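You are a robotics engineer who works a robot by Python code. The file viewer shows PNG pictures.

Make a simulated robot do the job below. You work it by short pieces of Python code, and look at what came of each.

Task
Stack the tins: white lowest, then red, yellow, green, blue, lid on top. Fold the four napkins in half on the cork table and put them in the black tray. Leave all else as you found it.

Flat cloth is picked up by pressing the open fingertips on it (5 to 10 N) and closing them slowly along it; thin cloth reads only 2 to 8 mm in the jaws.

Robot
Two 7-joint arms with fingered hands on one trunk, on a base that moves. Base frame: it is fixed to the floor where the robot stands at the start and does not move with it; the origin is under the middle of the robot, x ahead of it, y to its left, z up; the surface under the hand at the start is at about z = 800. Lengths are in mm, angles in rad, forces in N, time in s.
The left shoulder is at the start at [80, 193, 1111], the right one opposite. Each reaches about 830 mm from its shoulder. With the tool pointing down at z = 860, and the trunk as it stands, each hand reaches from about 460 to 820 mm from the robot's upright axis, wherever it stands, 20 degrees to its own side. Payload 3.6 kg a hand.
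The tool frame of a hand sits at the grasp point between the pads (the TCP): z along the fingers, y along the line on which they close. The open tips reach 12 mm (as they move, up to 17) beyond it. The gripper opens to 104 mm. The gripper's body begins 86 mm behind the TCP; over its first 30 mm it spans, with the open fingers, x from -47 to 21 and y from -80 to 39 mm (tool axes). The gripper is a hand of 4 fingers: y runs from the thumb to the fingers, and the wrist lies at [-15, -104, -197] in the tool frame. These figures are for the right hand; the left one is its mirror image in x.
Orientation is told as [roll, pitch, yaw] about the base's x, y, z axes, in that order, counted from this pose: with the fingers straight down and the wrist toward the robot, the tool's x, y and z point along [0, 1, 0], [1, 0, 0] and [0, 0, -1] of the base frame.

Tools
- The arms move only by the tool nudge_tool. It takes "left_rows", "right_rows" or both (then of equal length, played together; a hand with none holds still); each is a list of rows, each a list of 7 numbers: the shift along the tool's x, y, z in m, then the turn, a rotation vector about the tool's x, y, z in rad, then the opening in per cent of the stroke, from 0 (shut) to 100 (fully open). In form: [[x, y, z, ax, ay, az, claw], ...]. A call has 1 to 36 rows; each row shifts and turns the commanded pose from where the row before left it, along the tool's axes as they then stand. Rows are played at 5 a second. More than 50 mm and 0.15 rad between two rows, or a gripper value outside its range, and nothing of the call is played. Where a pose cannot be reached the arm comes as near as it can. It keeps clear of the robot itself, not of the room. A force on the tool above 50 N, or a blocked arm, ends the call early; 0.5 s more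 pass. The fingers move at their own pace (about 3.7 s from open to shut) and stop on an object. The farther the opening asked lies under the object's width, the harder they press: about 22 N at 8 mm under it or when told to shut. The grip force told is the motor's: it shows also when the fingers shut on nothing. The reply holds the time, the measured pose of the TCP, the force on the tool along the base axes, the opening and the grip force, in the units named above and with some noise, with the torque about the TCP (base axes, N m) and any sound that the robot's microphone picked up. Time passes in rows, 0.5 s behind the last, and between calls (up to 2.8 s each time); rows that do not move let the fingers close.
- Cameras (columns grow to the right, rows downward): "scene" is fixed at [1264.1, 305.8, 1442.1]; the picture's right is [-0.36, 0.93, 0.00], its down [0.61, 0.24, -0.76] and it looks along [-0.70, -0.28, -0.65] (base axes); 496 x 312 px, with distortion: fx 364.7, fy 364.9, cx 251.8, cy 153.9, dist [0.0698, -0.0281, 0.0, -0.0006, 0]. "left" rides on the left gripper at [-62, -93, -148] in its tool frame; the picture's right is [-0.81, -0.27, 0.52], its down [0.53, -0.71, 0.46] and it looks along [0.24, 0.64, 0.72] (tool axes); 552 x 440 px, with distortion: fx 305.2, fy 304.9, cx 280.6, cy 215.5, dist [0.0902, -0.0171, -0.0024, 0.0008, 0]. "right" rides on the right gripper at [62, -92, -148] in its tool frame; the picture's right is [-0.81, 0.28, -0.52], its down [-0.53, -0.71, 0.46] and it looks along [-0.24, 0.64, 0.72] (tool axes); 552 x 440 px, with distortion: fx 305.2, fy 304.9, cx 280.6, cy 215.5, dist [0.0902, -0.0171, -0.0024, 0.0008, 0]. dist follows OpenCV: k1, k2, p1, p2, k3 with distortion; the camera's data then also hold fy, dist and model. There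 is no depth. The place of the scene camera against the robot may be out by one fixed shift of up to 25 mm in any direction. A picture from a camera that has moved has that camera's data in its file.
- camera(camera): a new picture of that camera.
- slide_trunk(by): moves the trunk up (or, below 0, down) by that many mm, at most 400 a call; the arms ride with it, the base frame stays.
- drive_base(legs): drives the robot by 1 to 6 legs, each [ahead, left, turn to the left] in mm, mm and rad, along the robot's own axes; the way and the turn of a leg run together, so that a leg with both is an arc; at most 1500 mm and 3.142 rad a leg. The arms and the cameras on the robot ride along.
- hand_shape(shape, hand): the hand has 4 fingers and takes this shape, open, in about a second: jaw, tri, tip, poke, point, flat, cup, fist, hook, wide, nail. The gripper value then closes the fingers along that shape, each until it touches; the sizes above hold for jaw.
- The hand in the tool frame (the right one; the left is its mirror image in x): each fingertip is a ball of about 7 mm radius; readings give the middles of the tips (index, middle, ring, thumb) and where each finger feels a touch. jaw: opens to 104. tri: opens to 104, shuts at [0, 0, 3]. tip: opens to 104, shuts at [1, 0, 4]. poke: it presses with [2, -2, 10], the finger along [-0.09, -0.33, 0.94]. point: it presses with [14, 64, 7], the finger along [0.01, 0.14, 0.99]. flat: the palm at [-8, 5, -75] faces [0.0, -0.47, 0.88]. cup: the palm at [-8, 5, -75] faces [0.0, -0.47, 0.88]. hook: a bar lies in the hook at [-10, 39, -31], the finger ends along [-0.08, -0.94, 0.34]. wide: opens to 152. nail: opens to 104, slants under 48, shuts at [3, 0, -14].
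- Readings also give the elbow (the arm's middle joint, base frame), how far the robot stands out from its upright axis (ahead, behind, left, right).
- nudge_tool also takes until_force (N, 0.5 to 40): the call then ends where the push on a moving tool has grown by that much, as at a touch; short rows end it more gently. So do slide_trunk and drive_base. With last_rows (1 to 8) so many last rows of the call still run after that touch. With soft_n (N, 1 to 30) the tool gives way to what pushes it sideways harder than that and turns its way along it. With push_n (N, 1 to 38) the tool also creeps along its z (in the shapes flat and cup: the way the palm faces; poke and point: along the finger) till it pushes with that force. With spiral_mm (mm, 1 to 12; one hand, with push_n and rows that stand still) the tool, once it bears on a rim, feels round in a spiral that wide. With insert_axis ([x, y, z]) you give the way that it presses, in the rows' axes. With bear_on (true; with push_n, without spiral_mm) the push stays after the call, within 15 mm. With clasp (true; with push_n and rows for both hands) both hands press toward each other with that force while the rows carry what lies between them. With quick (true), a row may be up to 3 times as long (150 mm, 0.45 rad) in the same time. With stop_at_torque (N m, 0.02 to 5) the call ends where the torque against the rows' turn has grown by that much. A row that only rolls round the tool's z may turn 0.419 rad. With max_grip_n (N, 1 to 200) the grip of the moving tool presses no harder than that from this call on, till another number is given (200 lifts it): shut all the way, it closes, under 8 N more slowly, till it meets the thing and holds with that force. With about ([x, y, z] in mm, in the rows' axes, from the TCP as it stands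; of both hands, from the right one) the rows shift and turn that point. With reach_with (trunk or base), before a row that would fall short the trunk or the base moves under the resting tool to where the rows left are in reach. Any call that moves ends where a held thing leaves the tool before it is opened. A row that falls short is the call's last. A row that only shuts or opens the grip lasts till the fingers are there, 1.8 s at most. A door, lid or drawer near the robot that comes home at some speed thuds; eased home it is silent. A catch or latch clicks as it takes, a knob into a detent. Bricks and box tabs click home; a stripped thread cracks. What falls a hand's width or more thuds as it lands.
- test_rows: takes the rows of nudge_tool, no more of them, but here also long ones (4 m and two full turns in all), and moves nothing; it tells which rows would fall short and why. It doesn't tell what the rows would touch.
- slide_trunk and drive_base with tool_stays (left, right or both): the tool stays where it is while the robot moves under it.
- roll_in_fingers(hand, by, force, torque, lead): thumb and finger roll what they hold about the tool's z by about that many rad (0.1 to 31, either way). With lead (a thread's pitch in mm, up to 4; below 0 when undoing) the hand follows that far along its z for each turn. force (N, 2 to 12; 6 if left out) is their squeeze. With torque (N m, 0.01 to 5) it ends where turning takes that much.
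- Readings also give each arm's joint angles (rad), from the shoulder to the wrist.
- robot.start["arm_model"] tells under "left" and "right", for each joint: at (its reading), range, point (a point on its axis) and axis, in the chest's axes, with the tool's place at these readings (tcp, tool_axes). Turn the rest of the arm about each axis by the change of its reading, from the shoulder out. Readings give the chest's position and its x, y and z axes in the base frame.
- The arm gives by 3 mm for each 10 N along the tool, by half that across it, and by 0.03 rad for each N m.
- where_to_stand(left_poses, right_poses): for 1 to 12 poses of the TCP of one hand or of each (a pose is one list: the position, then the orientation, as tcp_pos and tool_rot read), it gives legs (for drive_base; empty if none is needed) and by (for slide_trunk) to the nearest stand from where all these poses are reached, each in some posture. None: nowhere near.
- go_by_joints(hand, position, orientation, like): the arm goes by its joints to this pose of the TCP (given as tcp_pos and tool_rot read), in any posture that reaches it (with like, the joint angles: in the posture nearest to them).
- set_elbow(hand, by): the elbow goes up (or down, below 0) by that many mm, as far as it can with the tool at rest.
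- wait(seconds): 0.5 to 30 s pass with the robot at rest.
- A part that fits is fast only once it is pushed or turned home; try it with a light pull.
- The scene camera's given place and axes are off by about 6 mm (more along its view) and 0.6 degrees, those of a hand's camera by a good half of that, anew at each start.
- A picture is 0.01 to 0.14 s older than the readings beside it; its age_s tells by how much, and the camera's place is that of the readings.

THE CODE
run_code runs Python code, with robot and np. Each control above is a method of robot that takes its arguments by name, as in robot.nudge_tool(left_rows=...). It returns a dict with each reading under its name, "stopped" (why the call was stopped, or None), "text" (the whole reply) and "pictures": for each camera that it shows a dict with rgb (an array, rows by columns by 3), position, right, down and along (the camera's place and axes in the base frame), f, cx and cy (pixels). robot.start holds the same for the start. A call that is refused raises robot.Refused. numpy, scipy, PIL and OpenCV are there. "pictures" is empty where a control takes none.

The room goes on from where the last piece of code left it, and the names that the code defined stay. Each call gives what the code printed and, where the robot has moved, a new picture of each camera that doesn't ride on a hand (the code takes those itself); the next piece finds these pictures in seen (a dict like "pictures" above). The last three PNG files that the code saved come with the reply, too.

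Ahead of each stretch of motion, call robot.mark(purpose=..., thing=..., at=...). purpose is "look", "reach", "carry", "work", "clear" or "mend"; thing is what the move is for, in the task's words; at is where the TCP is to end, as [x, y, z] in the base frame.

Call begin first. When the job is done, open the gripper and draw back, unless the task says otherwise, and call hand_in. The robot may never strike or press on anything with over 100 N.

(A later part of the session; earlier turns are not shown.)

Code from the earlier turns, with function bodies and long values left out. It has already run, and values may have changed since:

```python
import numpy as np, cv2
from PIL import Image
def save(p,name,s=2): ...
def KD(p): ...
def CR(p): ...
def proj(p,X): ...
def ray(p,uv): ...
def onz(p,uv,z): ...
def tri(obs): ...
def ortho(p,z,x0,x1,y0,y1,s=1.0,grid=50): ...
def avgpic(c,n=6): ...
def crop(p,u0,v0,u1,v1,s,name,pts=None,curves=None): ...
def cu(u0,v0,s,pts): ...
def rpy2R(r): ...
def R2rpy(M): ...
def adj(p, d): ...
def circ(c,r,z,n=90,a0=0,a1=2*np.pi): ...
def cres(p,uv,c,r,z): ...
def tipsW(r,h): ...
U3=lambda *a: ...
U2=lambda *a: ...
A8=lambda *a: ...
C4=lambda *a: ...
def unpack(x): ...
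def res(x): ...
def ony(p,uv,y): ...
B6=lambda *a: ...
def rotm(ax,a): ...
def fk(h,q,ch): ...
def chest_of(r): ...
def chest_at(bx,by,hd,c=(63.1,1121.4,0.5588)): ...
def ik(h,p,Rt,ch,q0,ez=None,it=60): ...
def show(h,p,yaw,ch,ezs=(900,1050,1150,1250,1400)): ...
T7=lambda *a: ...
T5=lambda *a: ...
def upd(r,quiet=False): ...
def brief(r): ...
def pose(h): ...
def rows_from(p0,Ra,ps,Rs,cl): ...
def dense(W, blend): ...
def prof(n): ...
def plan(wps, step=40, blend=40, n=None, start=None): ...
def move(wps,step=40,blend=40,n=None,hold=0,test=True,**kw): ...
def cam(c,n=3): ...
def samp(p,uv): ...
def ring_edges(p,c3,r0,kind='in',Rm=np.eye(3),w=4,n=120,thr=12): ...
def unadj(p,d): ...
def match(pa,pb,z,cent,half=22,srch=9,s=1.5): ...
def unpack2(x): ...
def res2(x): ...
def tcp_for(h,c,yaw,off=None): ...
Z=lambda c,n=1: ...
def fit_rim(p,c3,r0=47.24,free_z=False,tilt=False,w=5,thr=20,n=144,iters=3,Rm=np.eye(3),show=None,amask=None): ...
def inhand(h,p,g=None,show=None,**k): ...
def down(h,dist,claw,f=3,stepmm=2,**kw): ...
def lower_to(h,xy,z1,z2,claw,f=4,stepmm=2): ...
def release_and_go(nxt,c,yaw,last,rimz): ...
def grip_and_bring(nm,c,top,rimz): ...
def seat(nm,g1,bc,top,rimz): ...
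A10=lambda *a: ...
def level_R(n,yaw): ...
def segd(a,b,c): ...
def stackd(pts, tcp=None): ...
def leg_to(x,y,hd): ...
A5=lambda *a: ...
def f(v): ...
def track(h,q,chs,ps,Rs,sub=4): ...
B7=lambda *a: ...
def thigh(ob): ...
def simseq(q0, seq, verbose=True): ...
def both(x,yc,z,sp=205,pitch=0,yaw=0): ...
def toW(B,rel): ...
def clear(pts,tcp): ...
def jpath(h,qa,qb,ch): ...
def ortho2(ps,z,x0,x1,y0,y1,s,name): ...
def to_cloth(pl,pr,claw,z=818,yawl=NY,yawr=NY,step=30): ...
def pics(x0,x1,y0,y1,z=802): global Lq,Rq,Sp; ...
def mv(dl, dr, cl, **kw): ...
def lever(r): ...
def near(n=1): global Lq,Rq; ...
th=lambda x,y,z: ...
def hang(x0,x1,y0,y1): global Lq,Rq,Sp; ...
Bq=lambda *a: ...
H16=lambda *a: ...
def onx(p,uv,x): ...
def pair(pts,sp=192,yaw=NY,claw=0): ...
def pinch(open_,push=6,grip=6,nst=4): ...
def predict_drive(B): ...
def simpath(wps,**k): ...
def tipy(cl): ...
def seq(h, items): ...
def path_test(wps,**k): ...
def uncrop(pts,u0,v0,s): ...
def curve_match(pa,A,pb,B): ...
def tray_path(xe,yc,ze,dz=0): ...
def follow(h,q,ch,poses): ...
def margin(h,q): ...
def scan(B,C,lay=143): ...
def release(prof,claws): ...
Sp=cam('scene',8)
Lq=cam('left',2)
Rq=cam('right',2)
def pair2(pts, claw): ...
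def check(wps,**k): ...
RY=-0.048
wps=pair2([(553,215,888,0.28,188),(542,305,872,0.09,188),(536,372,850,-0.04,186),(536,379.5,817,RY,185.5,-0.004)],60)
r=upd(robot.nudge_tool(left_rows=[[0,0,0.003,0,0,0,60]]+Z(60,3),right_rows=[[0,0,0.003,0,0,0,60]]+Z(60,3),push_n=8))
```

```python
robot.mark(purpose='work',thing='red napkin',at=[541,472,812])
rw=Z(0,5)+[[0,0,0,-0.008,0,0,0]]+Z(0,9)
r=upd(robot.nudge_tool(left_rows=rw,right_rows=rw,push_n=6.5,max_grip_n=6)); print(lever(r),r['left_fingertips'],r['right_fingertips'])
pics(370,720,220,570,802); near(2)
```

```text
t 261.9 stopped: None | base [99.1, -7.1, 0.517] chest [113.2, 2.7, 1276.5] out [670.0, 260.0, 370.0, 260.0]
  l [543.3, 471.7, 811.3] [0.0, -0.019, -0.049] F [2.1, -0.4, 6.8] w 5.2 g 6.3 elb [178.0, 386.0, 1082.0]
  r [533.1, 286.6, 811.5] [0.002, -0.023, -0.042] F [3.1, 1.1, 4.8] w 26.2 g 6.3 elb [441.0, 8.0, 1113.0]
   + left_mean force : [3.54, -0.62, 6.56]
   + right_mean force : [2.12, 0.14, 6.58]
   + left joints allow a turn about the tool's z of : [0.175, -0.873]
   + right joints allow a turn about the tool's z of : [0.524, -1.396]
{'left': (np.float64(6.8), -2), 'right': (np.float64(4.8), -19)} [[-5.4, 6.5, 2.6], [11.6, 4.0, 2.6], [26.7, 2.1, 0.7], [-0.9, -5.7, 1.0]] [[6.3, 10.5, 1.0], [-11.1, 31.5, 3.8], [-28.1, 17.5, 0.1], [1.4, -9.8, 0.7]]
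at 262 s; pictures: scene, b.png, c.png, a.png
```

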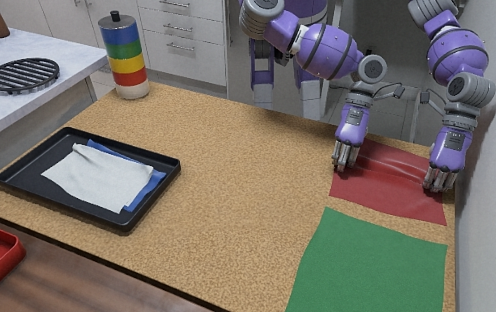

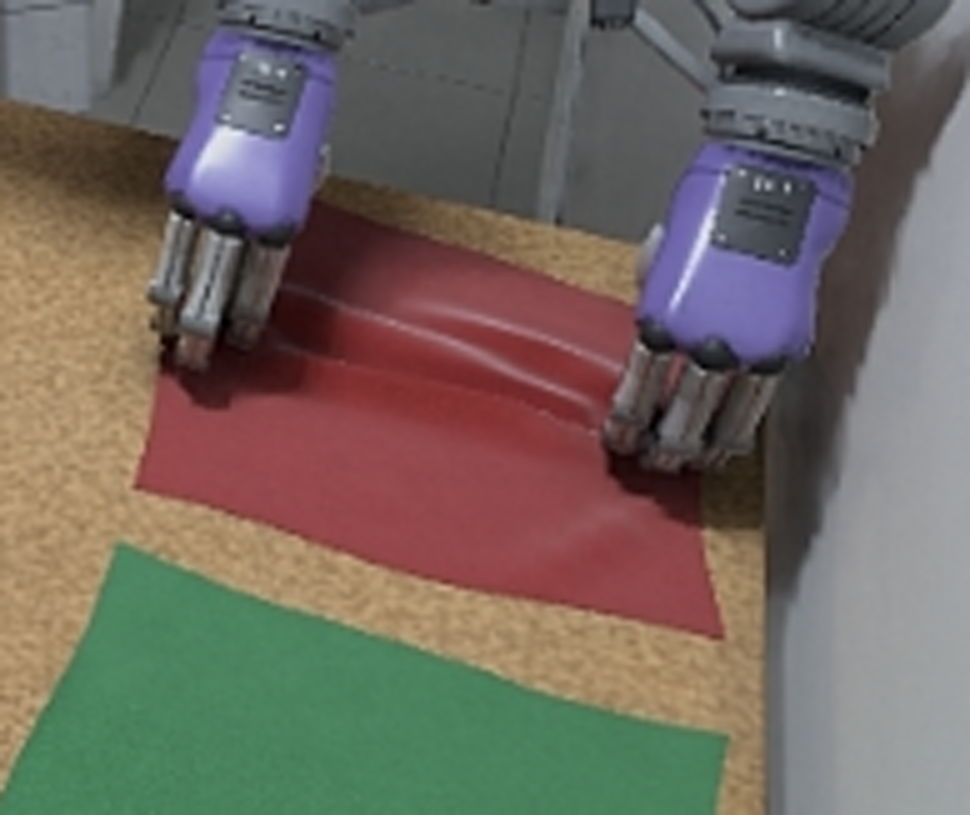

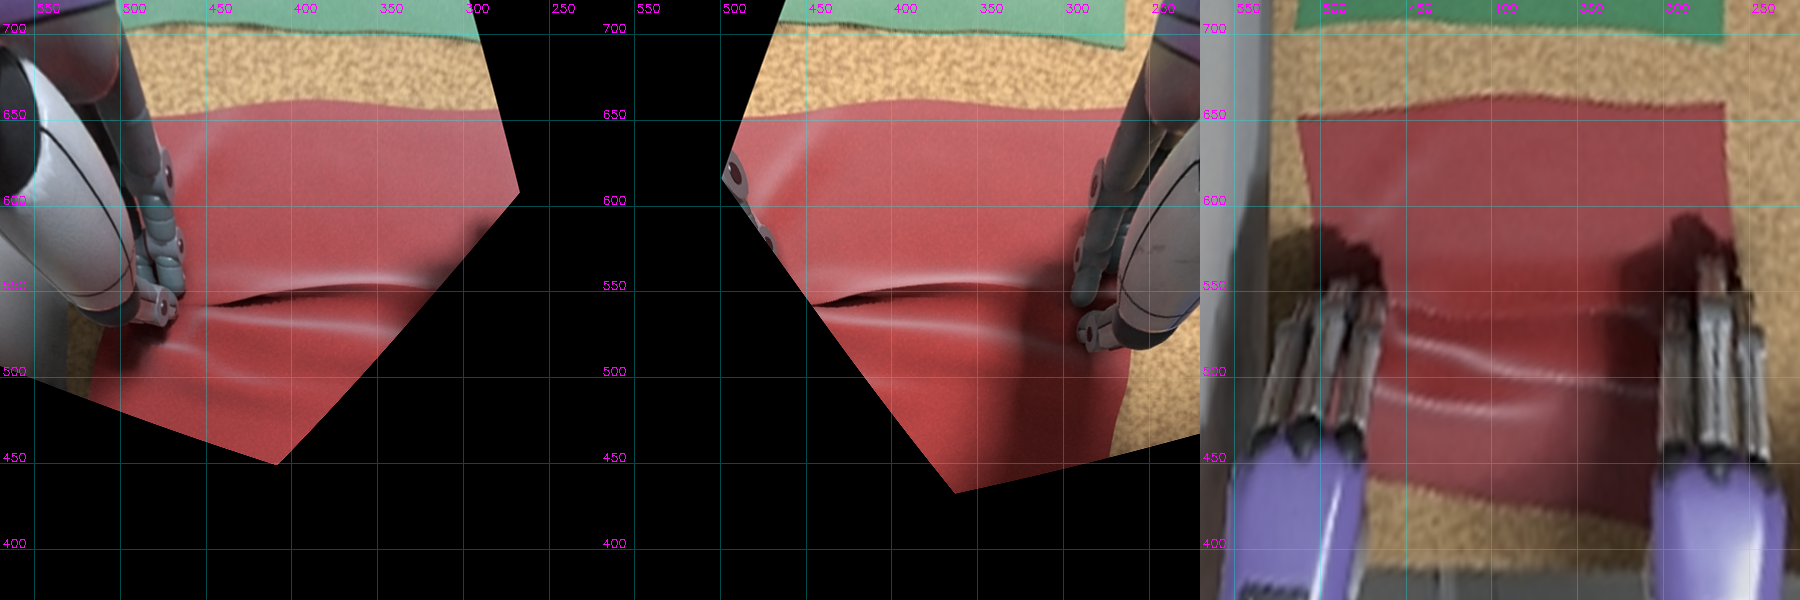

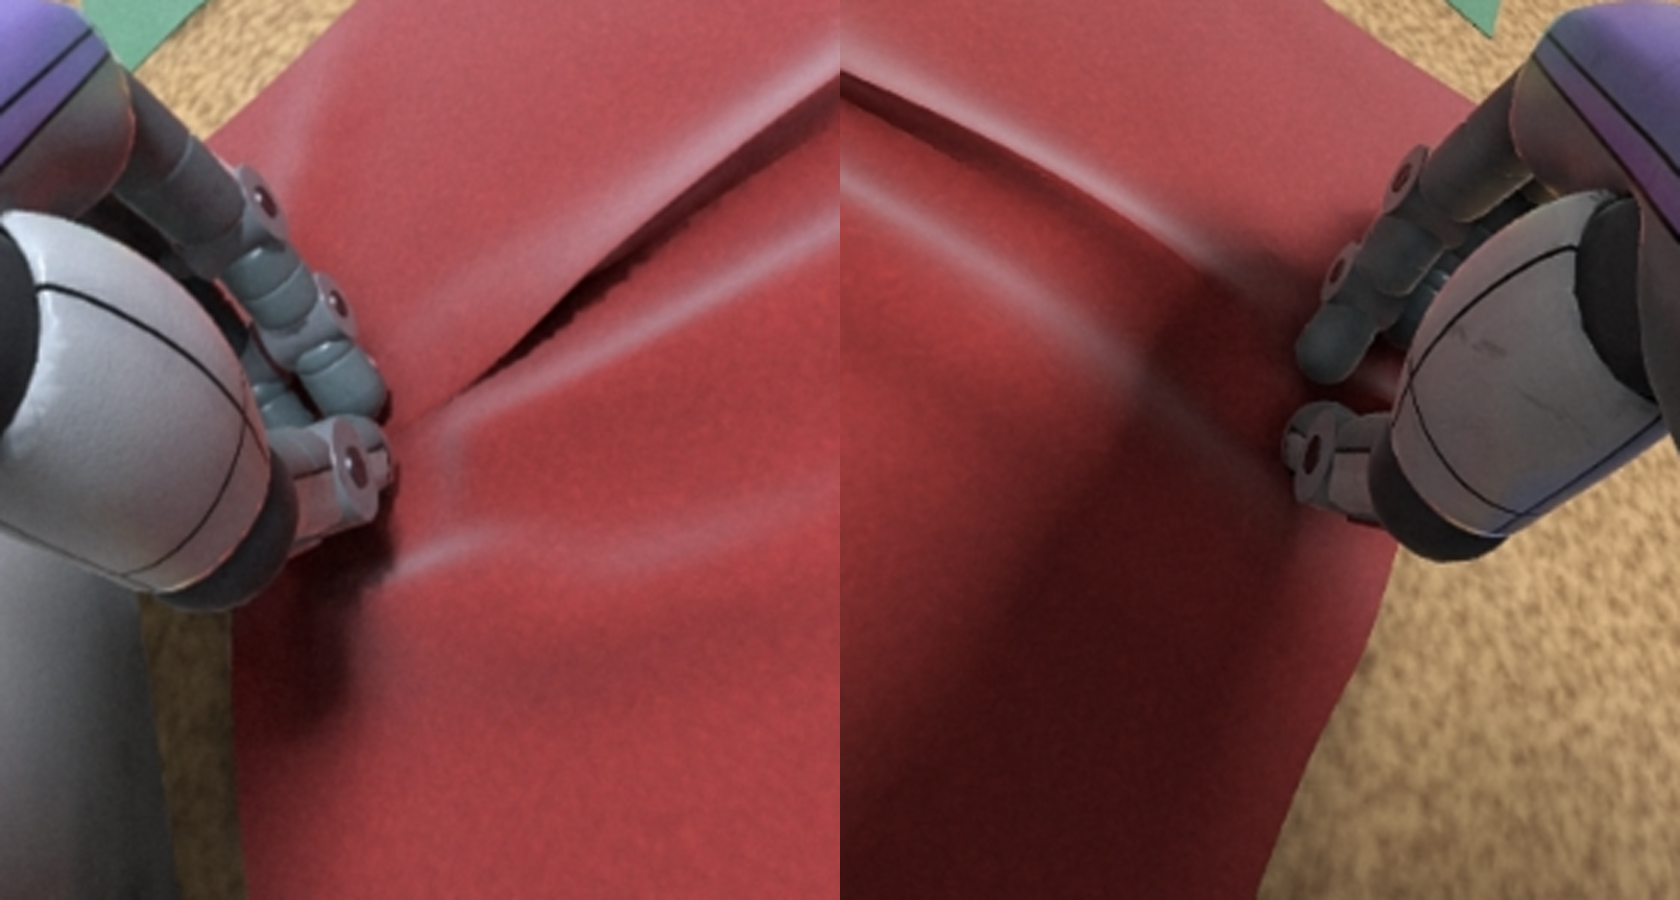

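```python
def zoom(n=6,gam=0.6):
    global Lq,Rq
    Lq=cam('left',n);Rq=cam('right',n)
    a=cv2.resize(Lq['rgb'][225:365,240:380],None,fx=6.4,fy=6.4,interpolation=cv2.INTER_CUBIC); b=cv2.resize(Rq['rgb'][205:345,200:340],None,fx=6.4,fy=6.4,interpolation=cv2.INTER_CUBIC)
    im=np.concatenate([a,b],1).astype(float)/255
    Image.fromarray((255*np.clip(im**gam*1.15-0.08,0,1)).astype(np.uint8)).save('a.png')
zoom(); Sp=cam('scene',10); crop(Sp,320,130,460,235,9,'b.png')
```

```text
at 262 s; pictures: a.png, b.png
```

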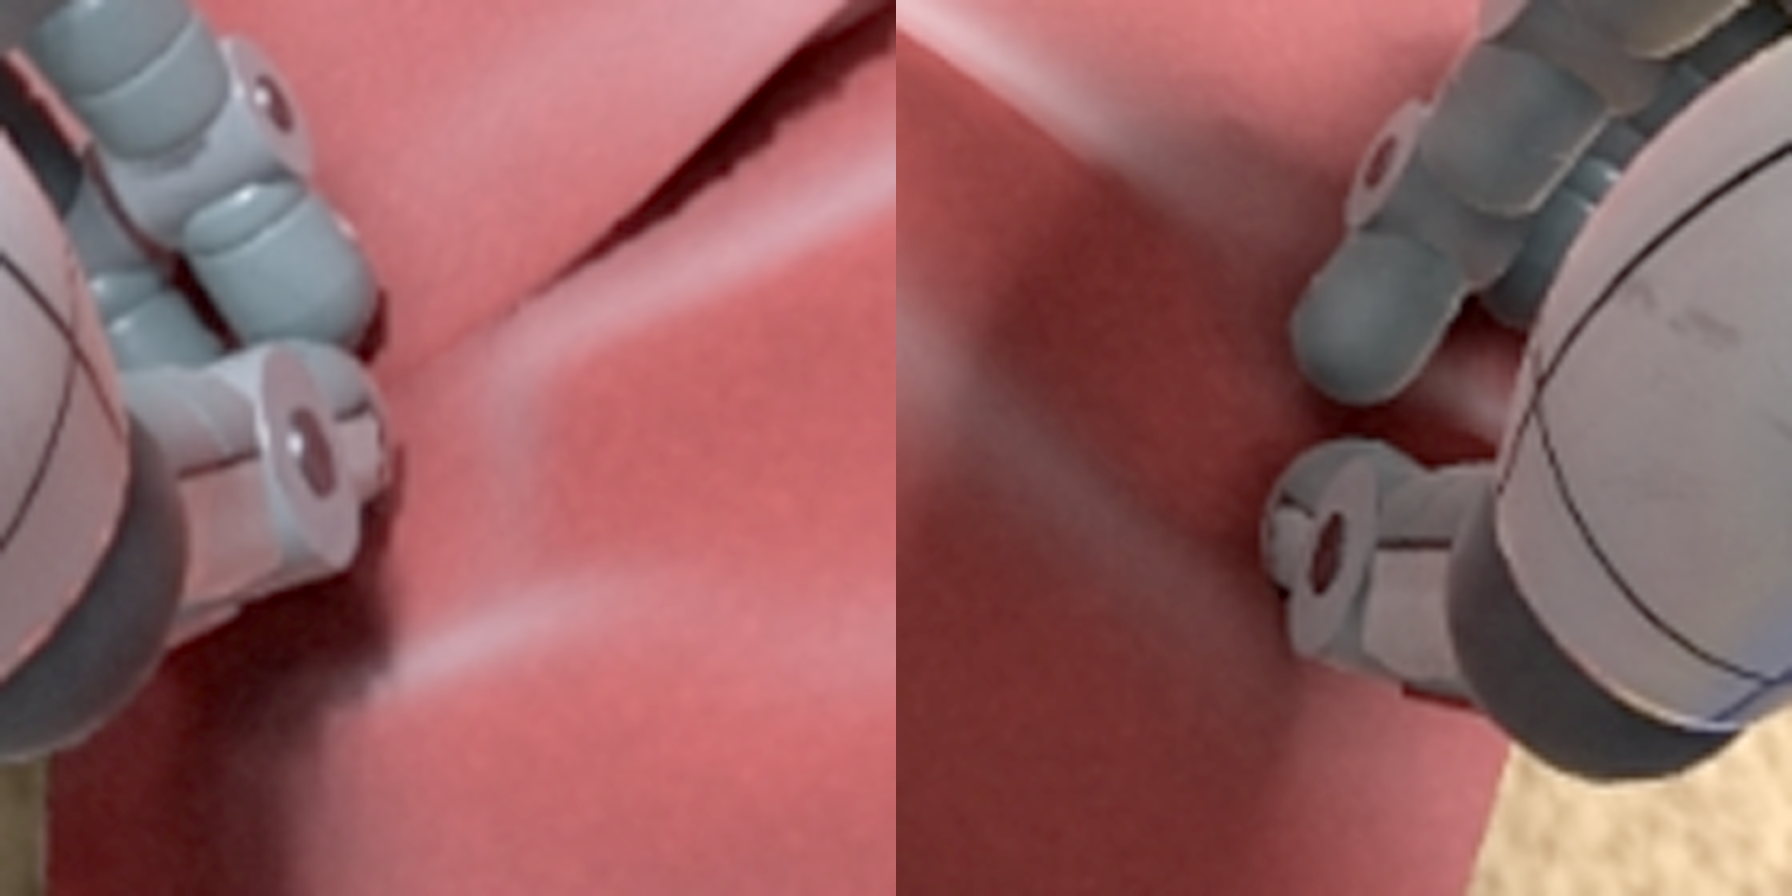

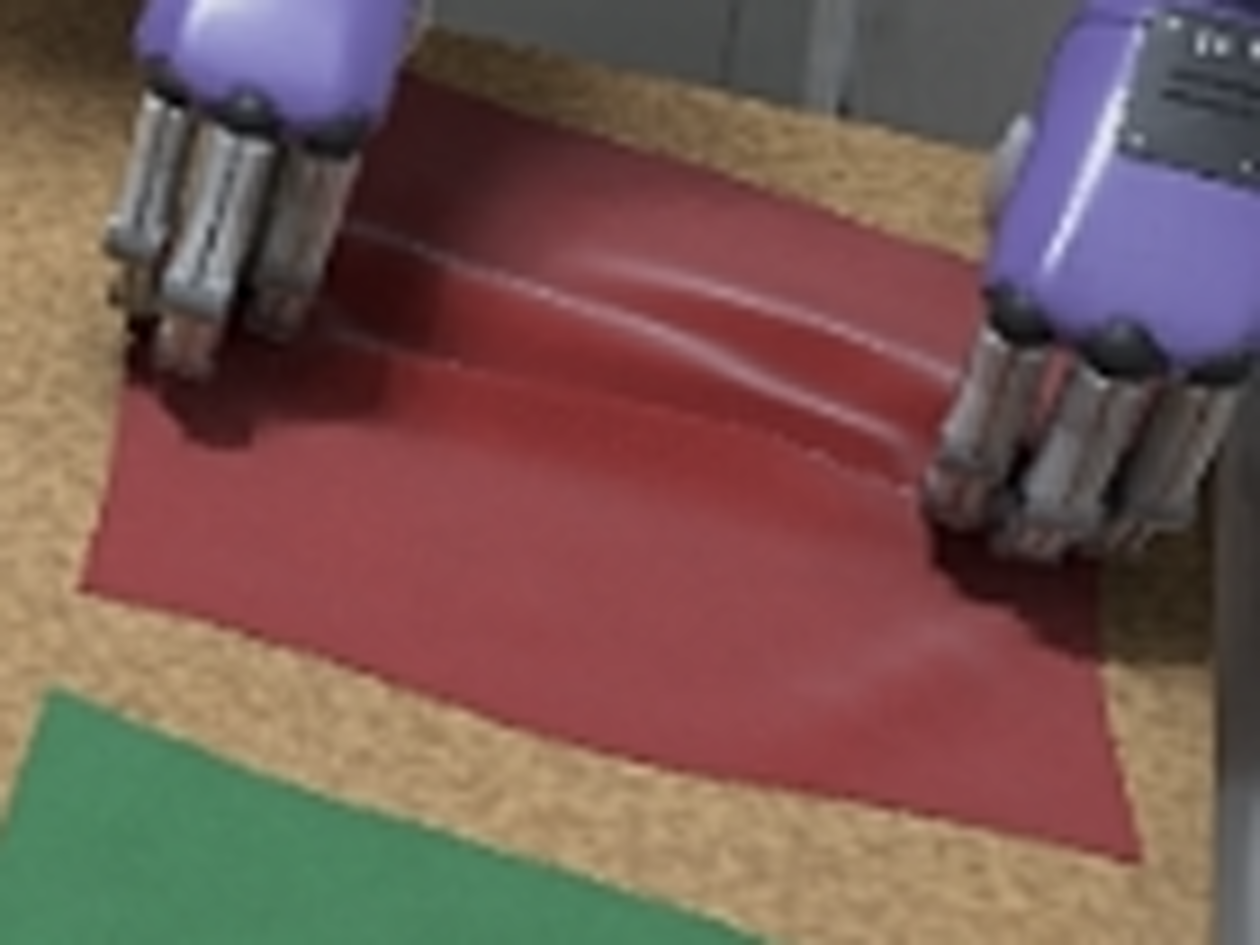

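```python
robot.mark(purpose='mend',thing='red napkin',at=[541,472,812])
rw=[[0,0,0,0.004,0,0,30]]+[[0,0,0,0.004,0,0,50]]+Z(64,1)
r=upd(robot.nudge_tool(left_rows=rw,right_rows=rw,push_n=6,max_grip_n=14)); print(lever(r),r['left_fingertips'],r['right_fingertips'],r['left_torque'],r['right_torque'])
pics(370,720,220,570,802)
```

```text
t 264.2 stopped: None | base [99.1, -7.1, 0.515] chest [112.9, 2.8, 1276.4] out [690.0, 260.0, 370.0, 260.0]
  l [542.0, 472.5, 811.3] [0.002, -0.009, -0.047] F [0.4, 0.1, 7.0] w 47.6 g 3.9 elb [179.0, 386.0, 1083.0]
  r [530.1, 287.1, 811.9] [0.003, -0.002, -0.047] F [-2.5, 0.4, 4.5] w 60.9 g 0.1 elb [442.0, 7.0, 1113.0]
   + left_touch : [None, None, None, [-4.2, -28.5, 11.5]]
   + right_touch : [[9.4, 39.0, 11.7], None, None, None]
   + left joints allow a turn about the tool's z of : [0.175, -0.873]
   + right joints allow a turn about the tool's z of : [0.524, -1.396]
{'left': (np.float64(7.0), -5), 'right': (np.float64(4.5), -27)} [[-6.1, 29.2, 2.9], [11.2, 33.8, 2.9], [27.5, 31.6, -0.6], [0.2, -26.5, 2.9]] [[5.3, 36.7, 4.0], [-10.3, 36.9, 3.9], [-28.1, 40.1, -0.1], [0.4, -40.6, 3.3]] [-0.01, -0.04, 0.02] [-0.07, -0.09, -0.04]
at 265 s; pictures: scene, a.png, b.png, c.png
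```

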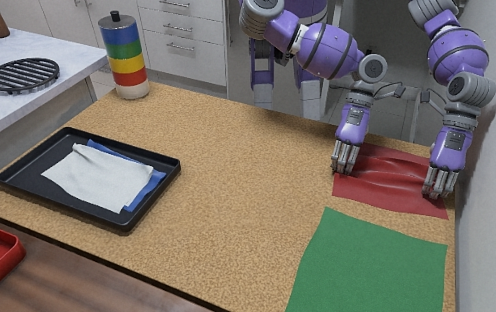

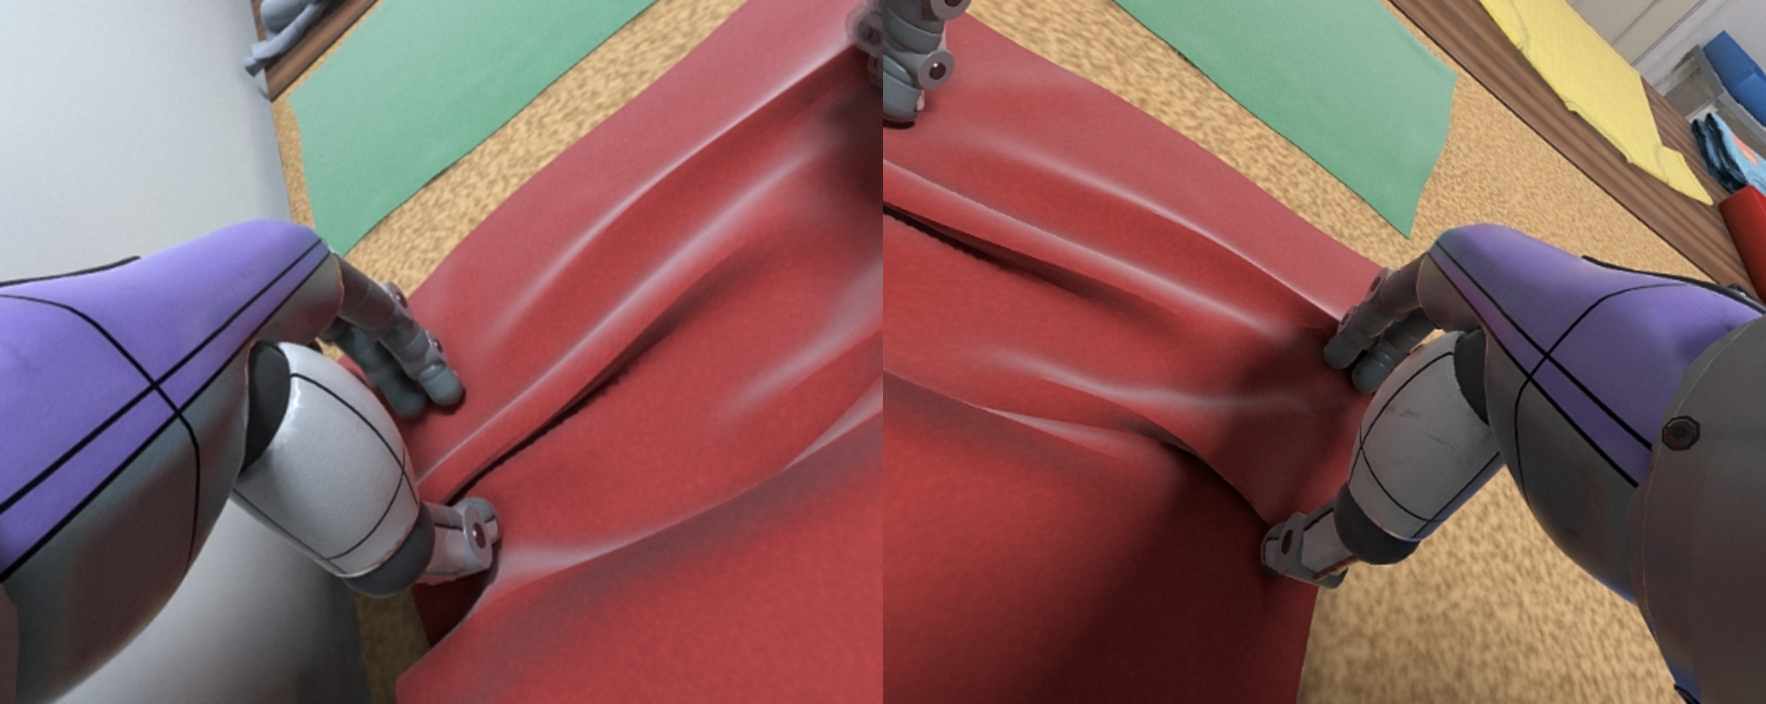

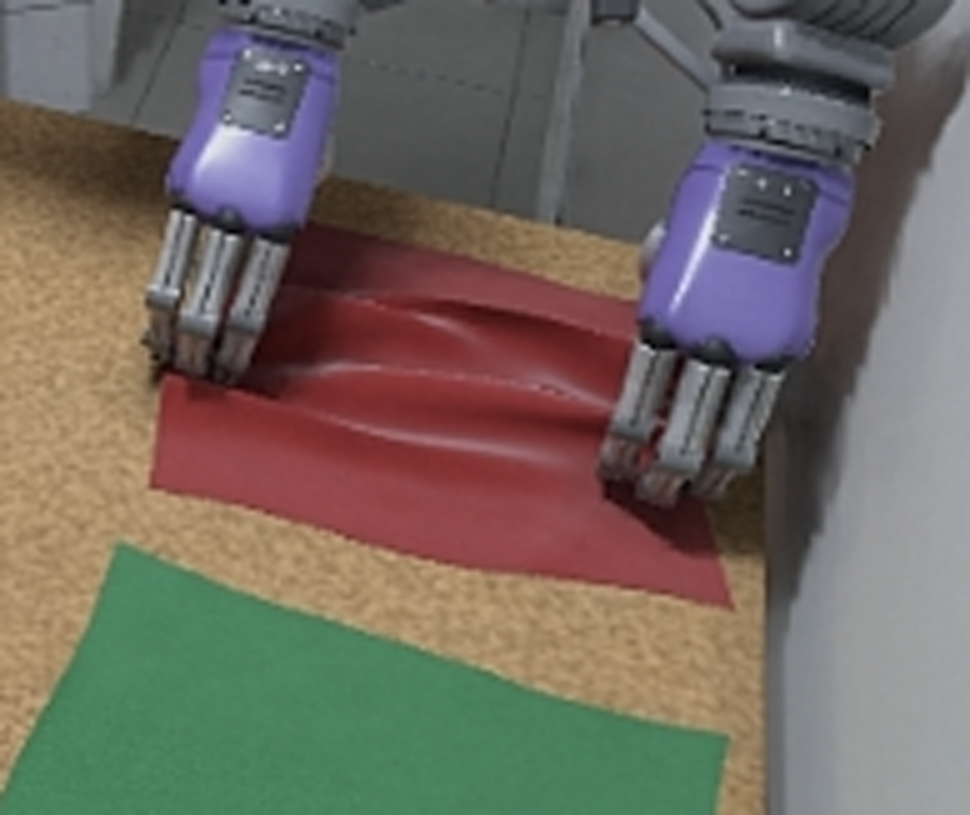

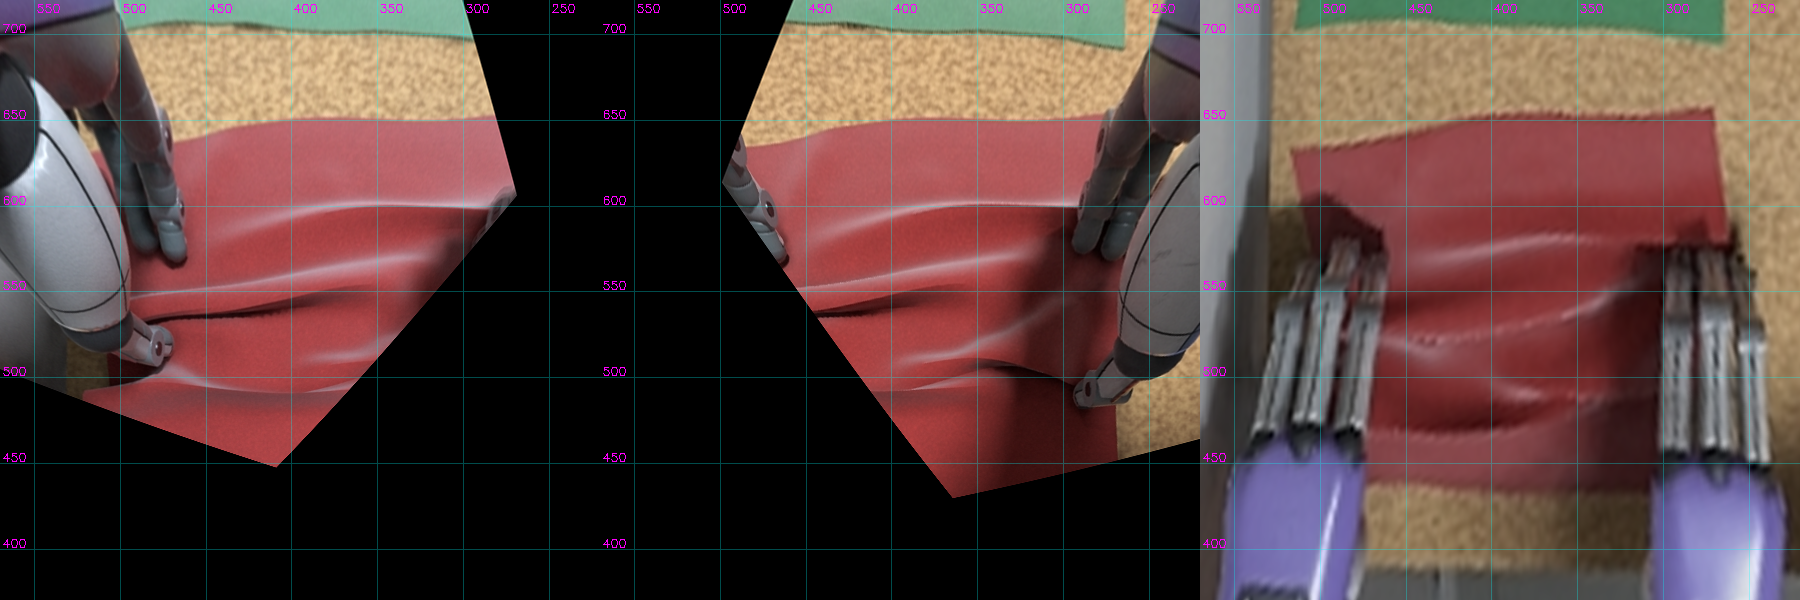

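```python
robot.mark(purpose='mend',thing='red napkin',at=[600,470,850])
wps=pair2([(536,379.5,832,RY,185.5),(560,378,850,RY,185.5),(600,376,852,RY,185.5)],60)
r=move(wps,step=20,blend=12)
r=upd(robot.hand_shape(shape='tip',hand='left'),True); r=upd(robot.hand_shape(shape='tip',hand='right'))
print(r['left_fingertips'],r['right_fingertips'])
pics(370,720,220,570,802)
```

```text
t 265.7 stopped: stopped in row 3 (right hand): the held thing left the tool; the commanded pose is now the measured one | base [99.1, -7.2, 0.517] chest [113.8, 3.3, 1276.4] out [700.0, 260.0, 370.0, 260.0]
  l [552.0, 470.6, 836.3] [-0.002, 0.005, -0.049] F [-0.3, 0.1, 0.0] w 61.2 g 0.1 elb [184.0, 390.0, 1092.0]
  r [545.8, 285.9, 838.2] [0.0, -0.004, -0.049] F [0.1, -0.4, 0.0] w 61.2 g 0.0 elb [455.0, 1.0, 1125.0]
   + left joints allow a turn about the tool's z of : [0.349, -0.873]
   + right joints allow a turn about the tool's z of : [0.698, -1.396]
   + stopped in row 3 (right hand) : the held thing left the tool; the commanded pose is now the measured one
t 267.5 stopped: None | base [99.1, -7.2, 0.517] chest [113.3, 3.3, 1276.4] out [690.0, 260.0, 370.0, 260.0]
  l [551.9, 470.8, 836.8] [-0.002, 0.005, -0.049] F [-0.2, 0.2, 0.0] w 97.6 g 0.2 elb [184.0, 390.0, 1092.0]
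  r [545.5, 286.1, 838.6] [0.0, -0.004, -0.049] F [0.0, -0.3, 0.3] w 101.8 g 0.1 elb [454.0, 1.0, 1125.0]
[[0.1, 56.3, 3.2], [8.6, -4.0, -47.3], [24.6, -7.6, -54.9], [0.0, -59.2, 2.0]] [[0.6, 56.7, 2.9], [-8.8, -4.1, -41.2], [-24.9, -6.8, -50.9], [-0.4, -58.3, 2.4]]
at 269 s; pictures: scene, a.png, b.png, c.png
```

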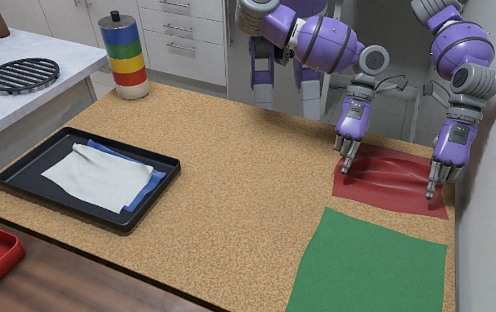

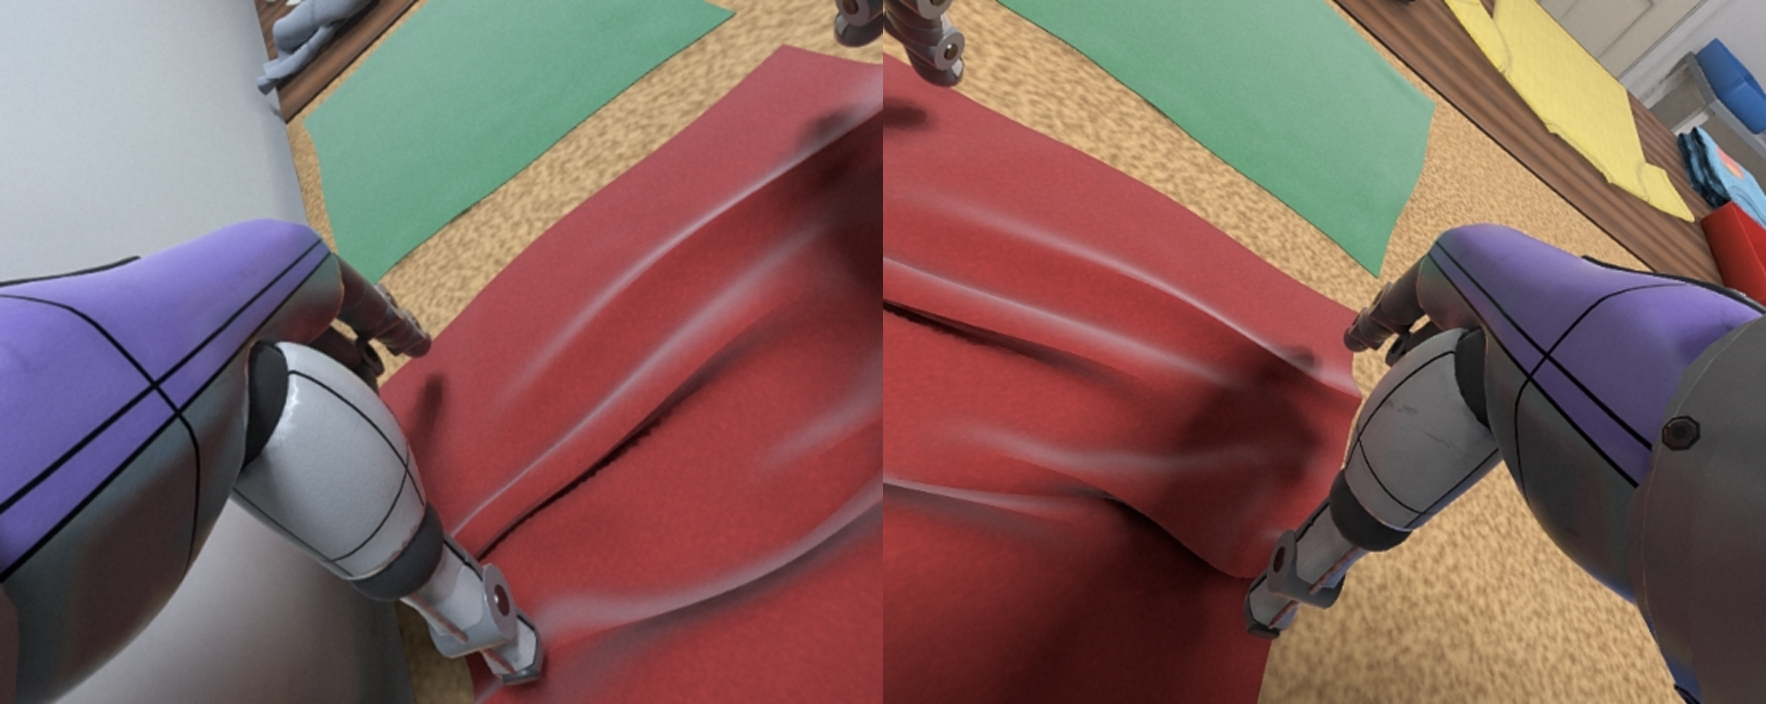

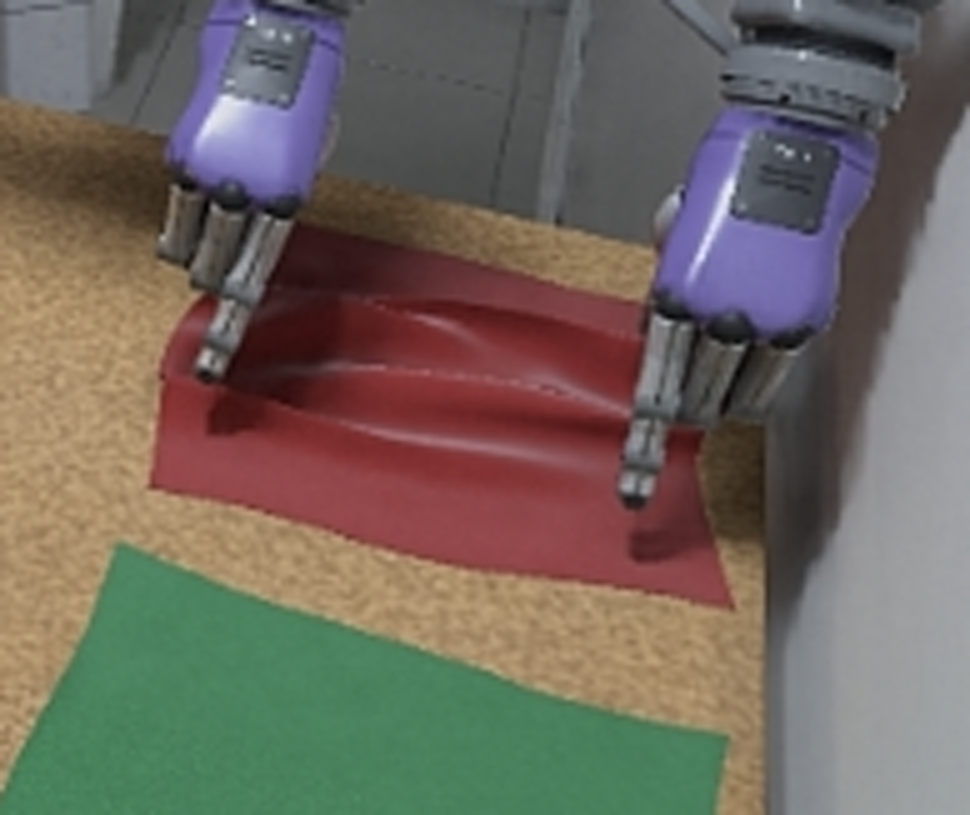

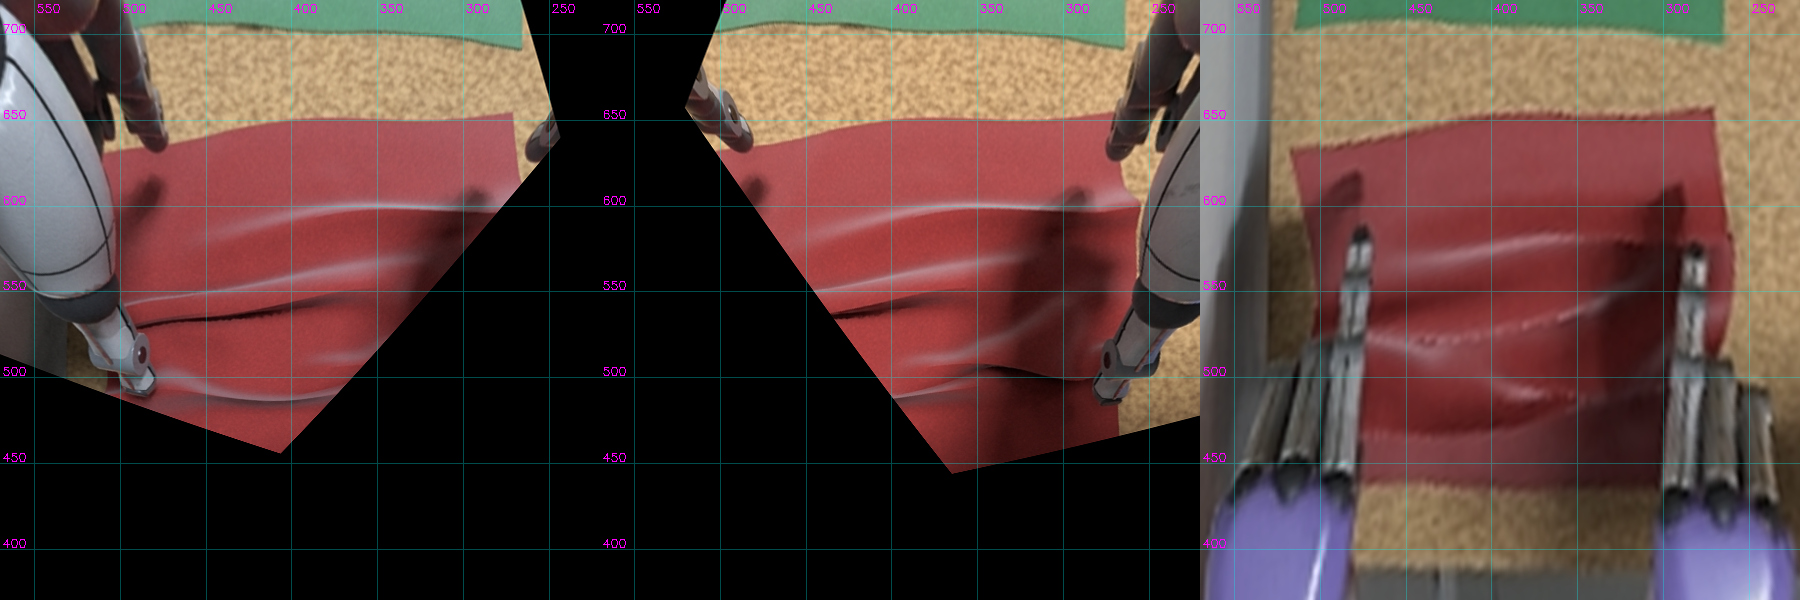

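```python
def thumb_tcp(pt,pitch,cl,yaw=RY): return np.array(pt,float)-rpy2R([0,pitch,yaw])@np.array([0,-tipy(cl),3.0])
PT=-0.3
wa={'left':[((520,471,846),[0,-0.1,RY],75),((490,472,843),[0,-0.22,RY],55),(thumb_tcp((450,473,822),PT,40),[0,PT,RY],42),(thumb_tcp((450,473,811),PT,40),[0,PT,RY],40)],
    'right':[((518,287,846),[0,-0.1,RY],75),((490,288,843),[0,-0.22,RY],55),(thumb_tcp((450,288,822),PT,40),[0,PT,RY],42),(thumb_tcp((450,288,811),PT,40),[0,PT,RY],40)]}
check(wa,n=11,blend=15)
wb={h:wa[h]+[(wa[h][-1][0]+[-62,0,-2],[0,PT,RY],40)] for h in wa}; check(wb,n=20,blend=2)
```

```text
11 rows; spacing 184..185 every row is in reach
left end elbow [  54.  406. 1054.] stack clearance 665 elbow ymax 412 err 0.0
right end elbow [ 408.   31. 1097.] stack clearance 298 elbow ymax 31 err 0.0
20 rows; spacing 184..185 every row is in reach
left end elbow [  -7.  414. 1066.] stack clearance 665 elbow ymax 414 err 0.0
right end elbow [ 382.   42. 1085.] stack clearance 298 elbow ymax 42 err 0.0
at 271 s; pictures: scene
```

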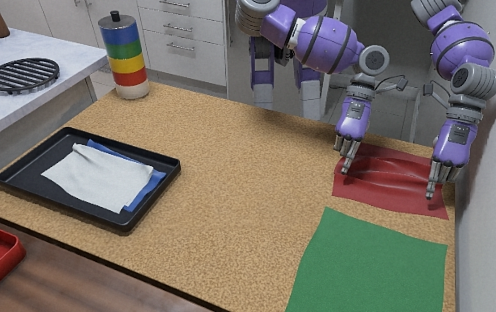

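```python
robot.mark(purpose='mend',thing='red napkin',at=[420,474,820])
r=move(wa,n=11,blend=15); print(r['left_fingertips'],r['right_fingertips'])
def stroke(dl,dr,cl,push,prof=(0,0,0.08,0.22,0.4,0.58,0.76,0.9,1.0)):
    rows={}
    for h,d in (('left',dl),('right',dr)):
        if d is None: continue
        p,Rr=pose(h); rows[h+'_rows']=rows_from(p,Rr,[p+np.array(d,float)*t for t in prof],[Rr]*len(prof),[cl]*len(prof))
    return upd(robot.nudge_tool(**rows,push_n=push))
r=stroke((-58,3,0),(-50,2,0),40,4); print(r['left_fingertips'],r['right_fingertips'])
pics(350,700,220,570,802)
```

```text
t 274.3 stopped: None | base [99.1, -7.2, 0.517] chest [113.3, 3.4, 1276.3] out [600.0, 260.0, 460.0, 260.0]
  l [475.8, 472.1, 821.5] [0.0, -0.298, -0.045] F [0.0, -0.3, 0.5] w 37.1 g 0.0 elb [53.0, 405.0, 1053.0]
  r [475.7, 286.8, 822.1] [0.0, -0.295, -0.049] F [0.0, -0.2, 0.2] w 41.3 g 0.0 elb [395.0, 15.0, 1070.0]
   + left joints allow a turn about the tool's z of : [1.222, 0.0]
   + right joints allow a turn about the tool's z of : [0.698, -2.094]
[[-1.2, 23.2, 3.3], [9.6, -3.0, -47.8], [25.0, -6.3, -56.1], [-0.3, -25.2, 2.9]] [[-0.4, 28.4, 4.2], [-9.0, -4.1, -46.5], [-25.2, -7.2, -56.1], [0.1, -28.8, 2.3]]
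t 276.6 stopped: None | base [99.1, -7.2, 0.515] chest [113.6, 1.7, 1276.5] out [560.0, 260.0, 480.0, 260.0]
  l [425.8, 474.7, 818.8] [0.002, -0.307, -0.044] F [5.1, -1.2, 13.2] w 41.6 g 0.0 elb [5.0, 411.0, 1060.0]
  r [433.6, 287.8, 817.7] [0.007, -0.3, -0.054] F [8.7, -0.6, 14.6] w 38.5 g 0.0 elb [373.0, 23.0, 1059.0]
   + left_touch : [None, None, None, [-4.3, -27.2, 10.6]]
   + right_touch : [None, None, None, [3.9, -22.7, 11.3]]
   + left joints allow a turn about the tool's z of : [2.443, 0.0]
   + right joints allow a turn about the tool's z of : [0.524, -2.094]
[[-1.2, 26.8, 4.3], [9.2, -3.9, -46.9], [24.9, -7.8, -54.4], [-1.1, -23.7, 1.7]] [[-0.4, 28.4, 4.2], [-7.9, -3.7, -47.1], [-25.1, -6.7, -55.5], [0.4, -20.6, 2.5]]
at 278 s; pictures: scene, a.png, b.png, c.png
```

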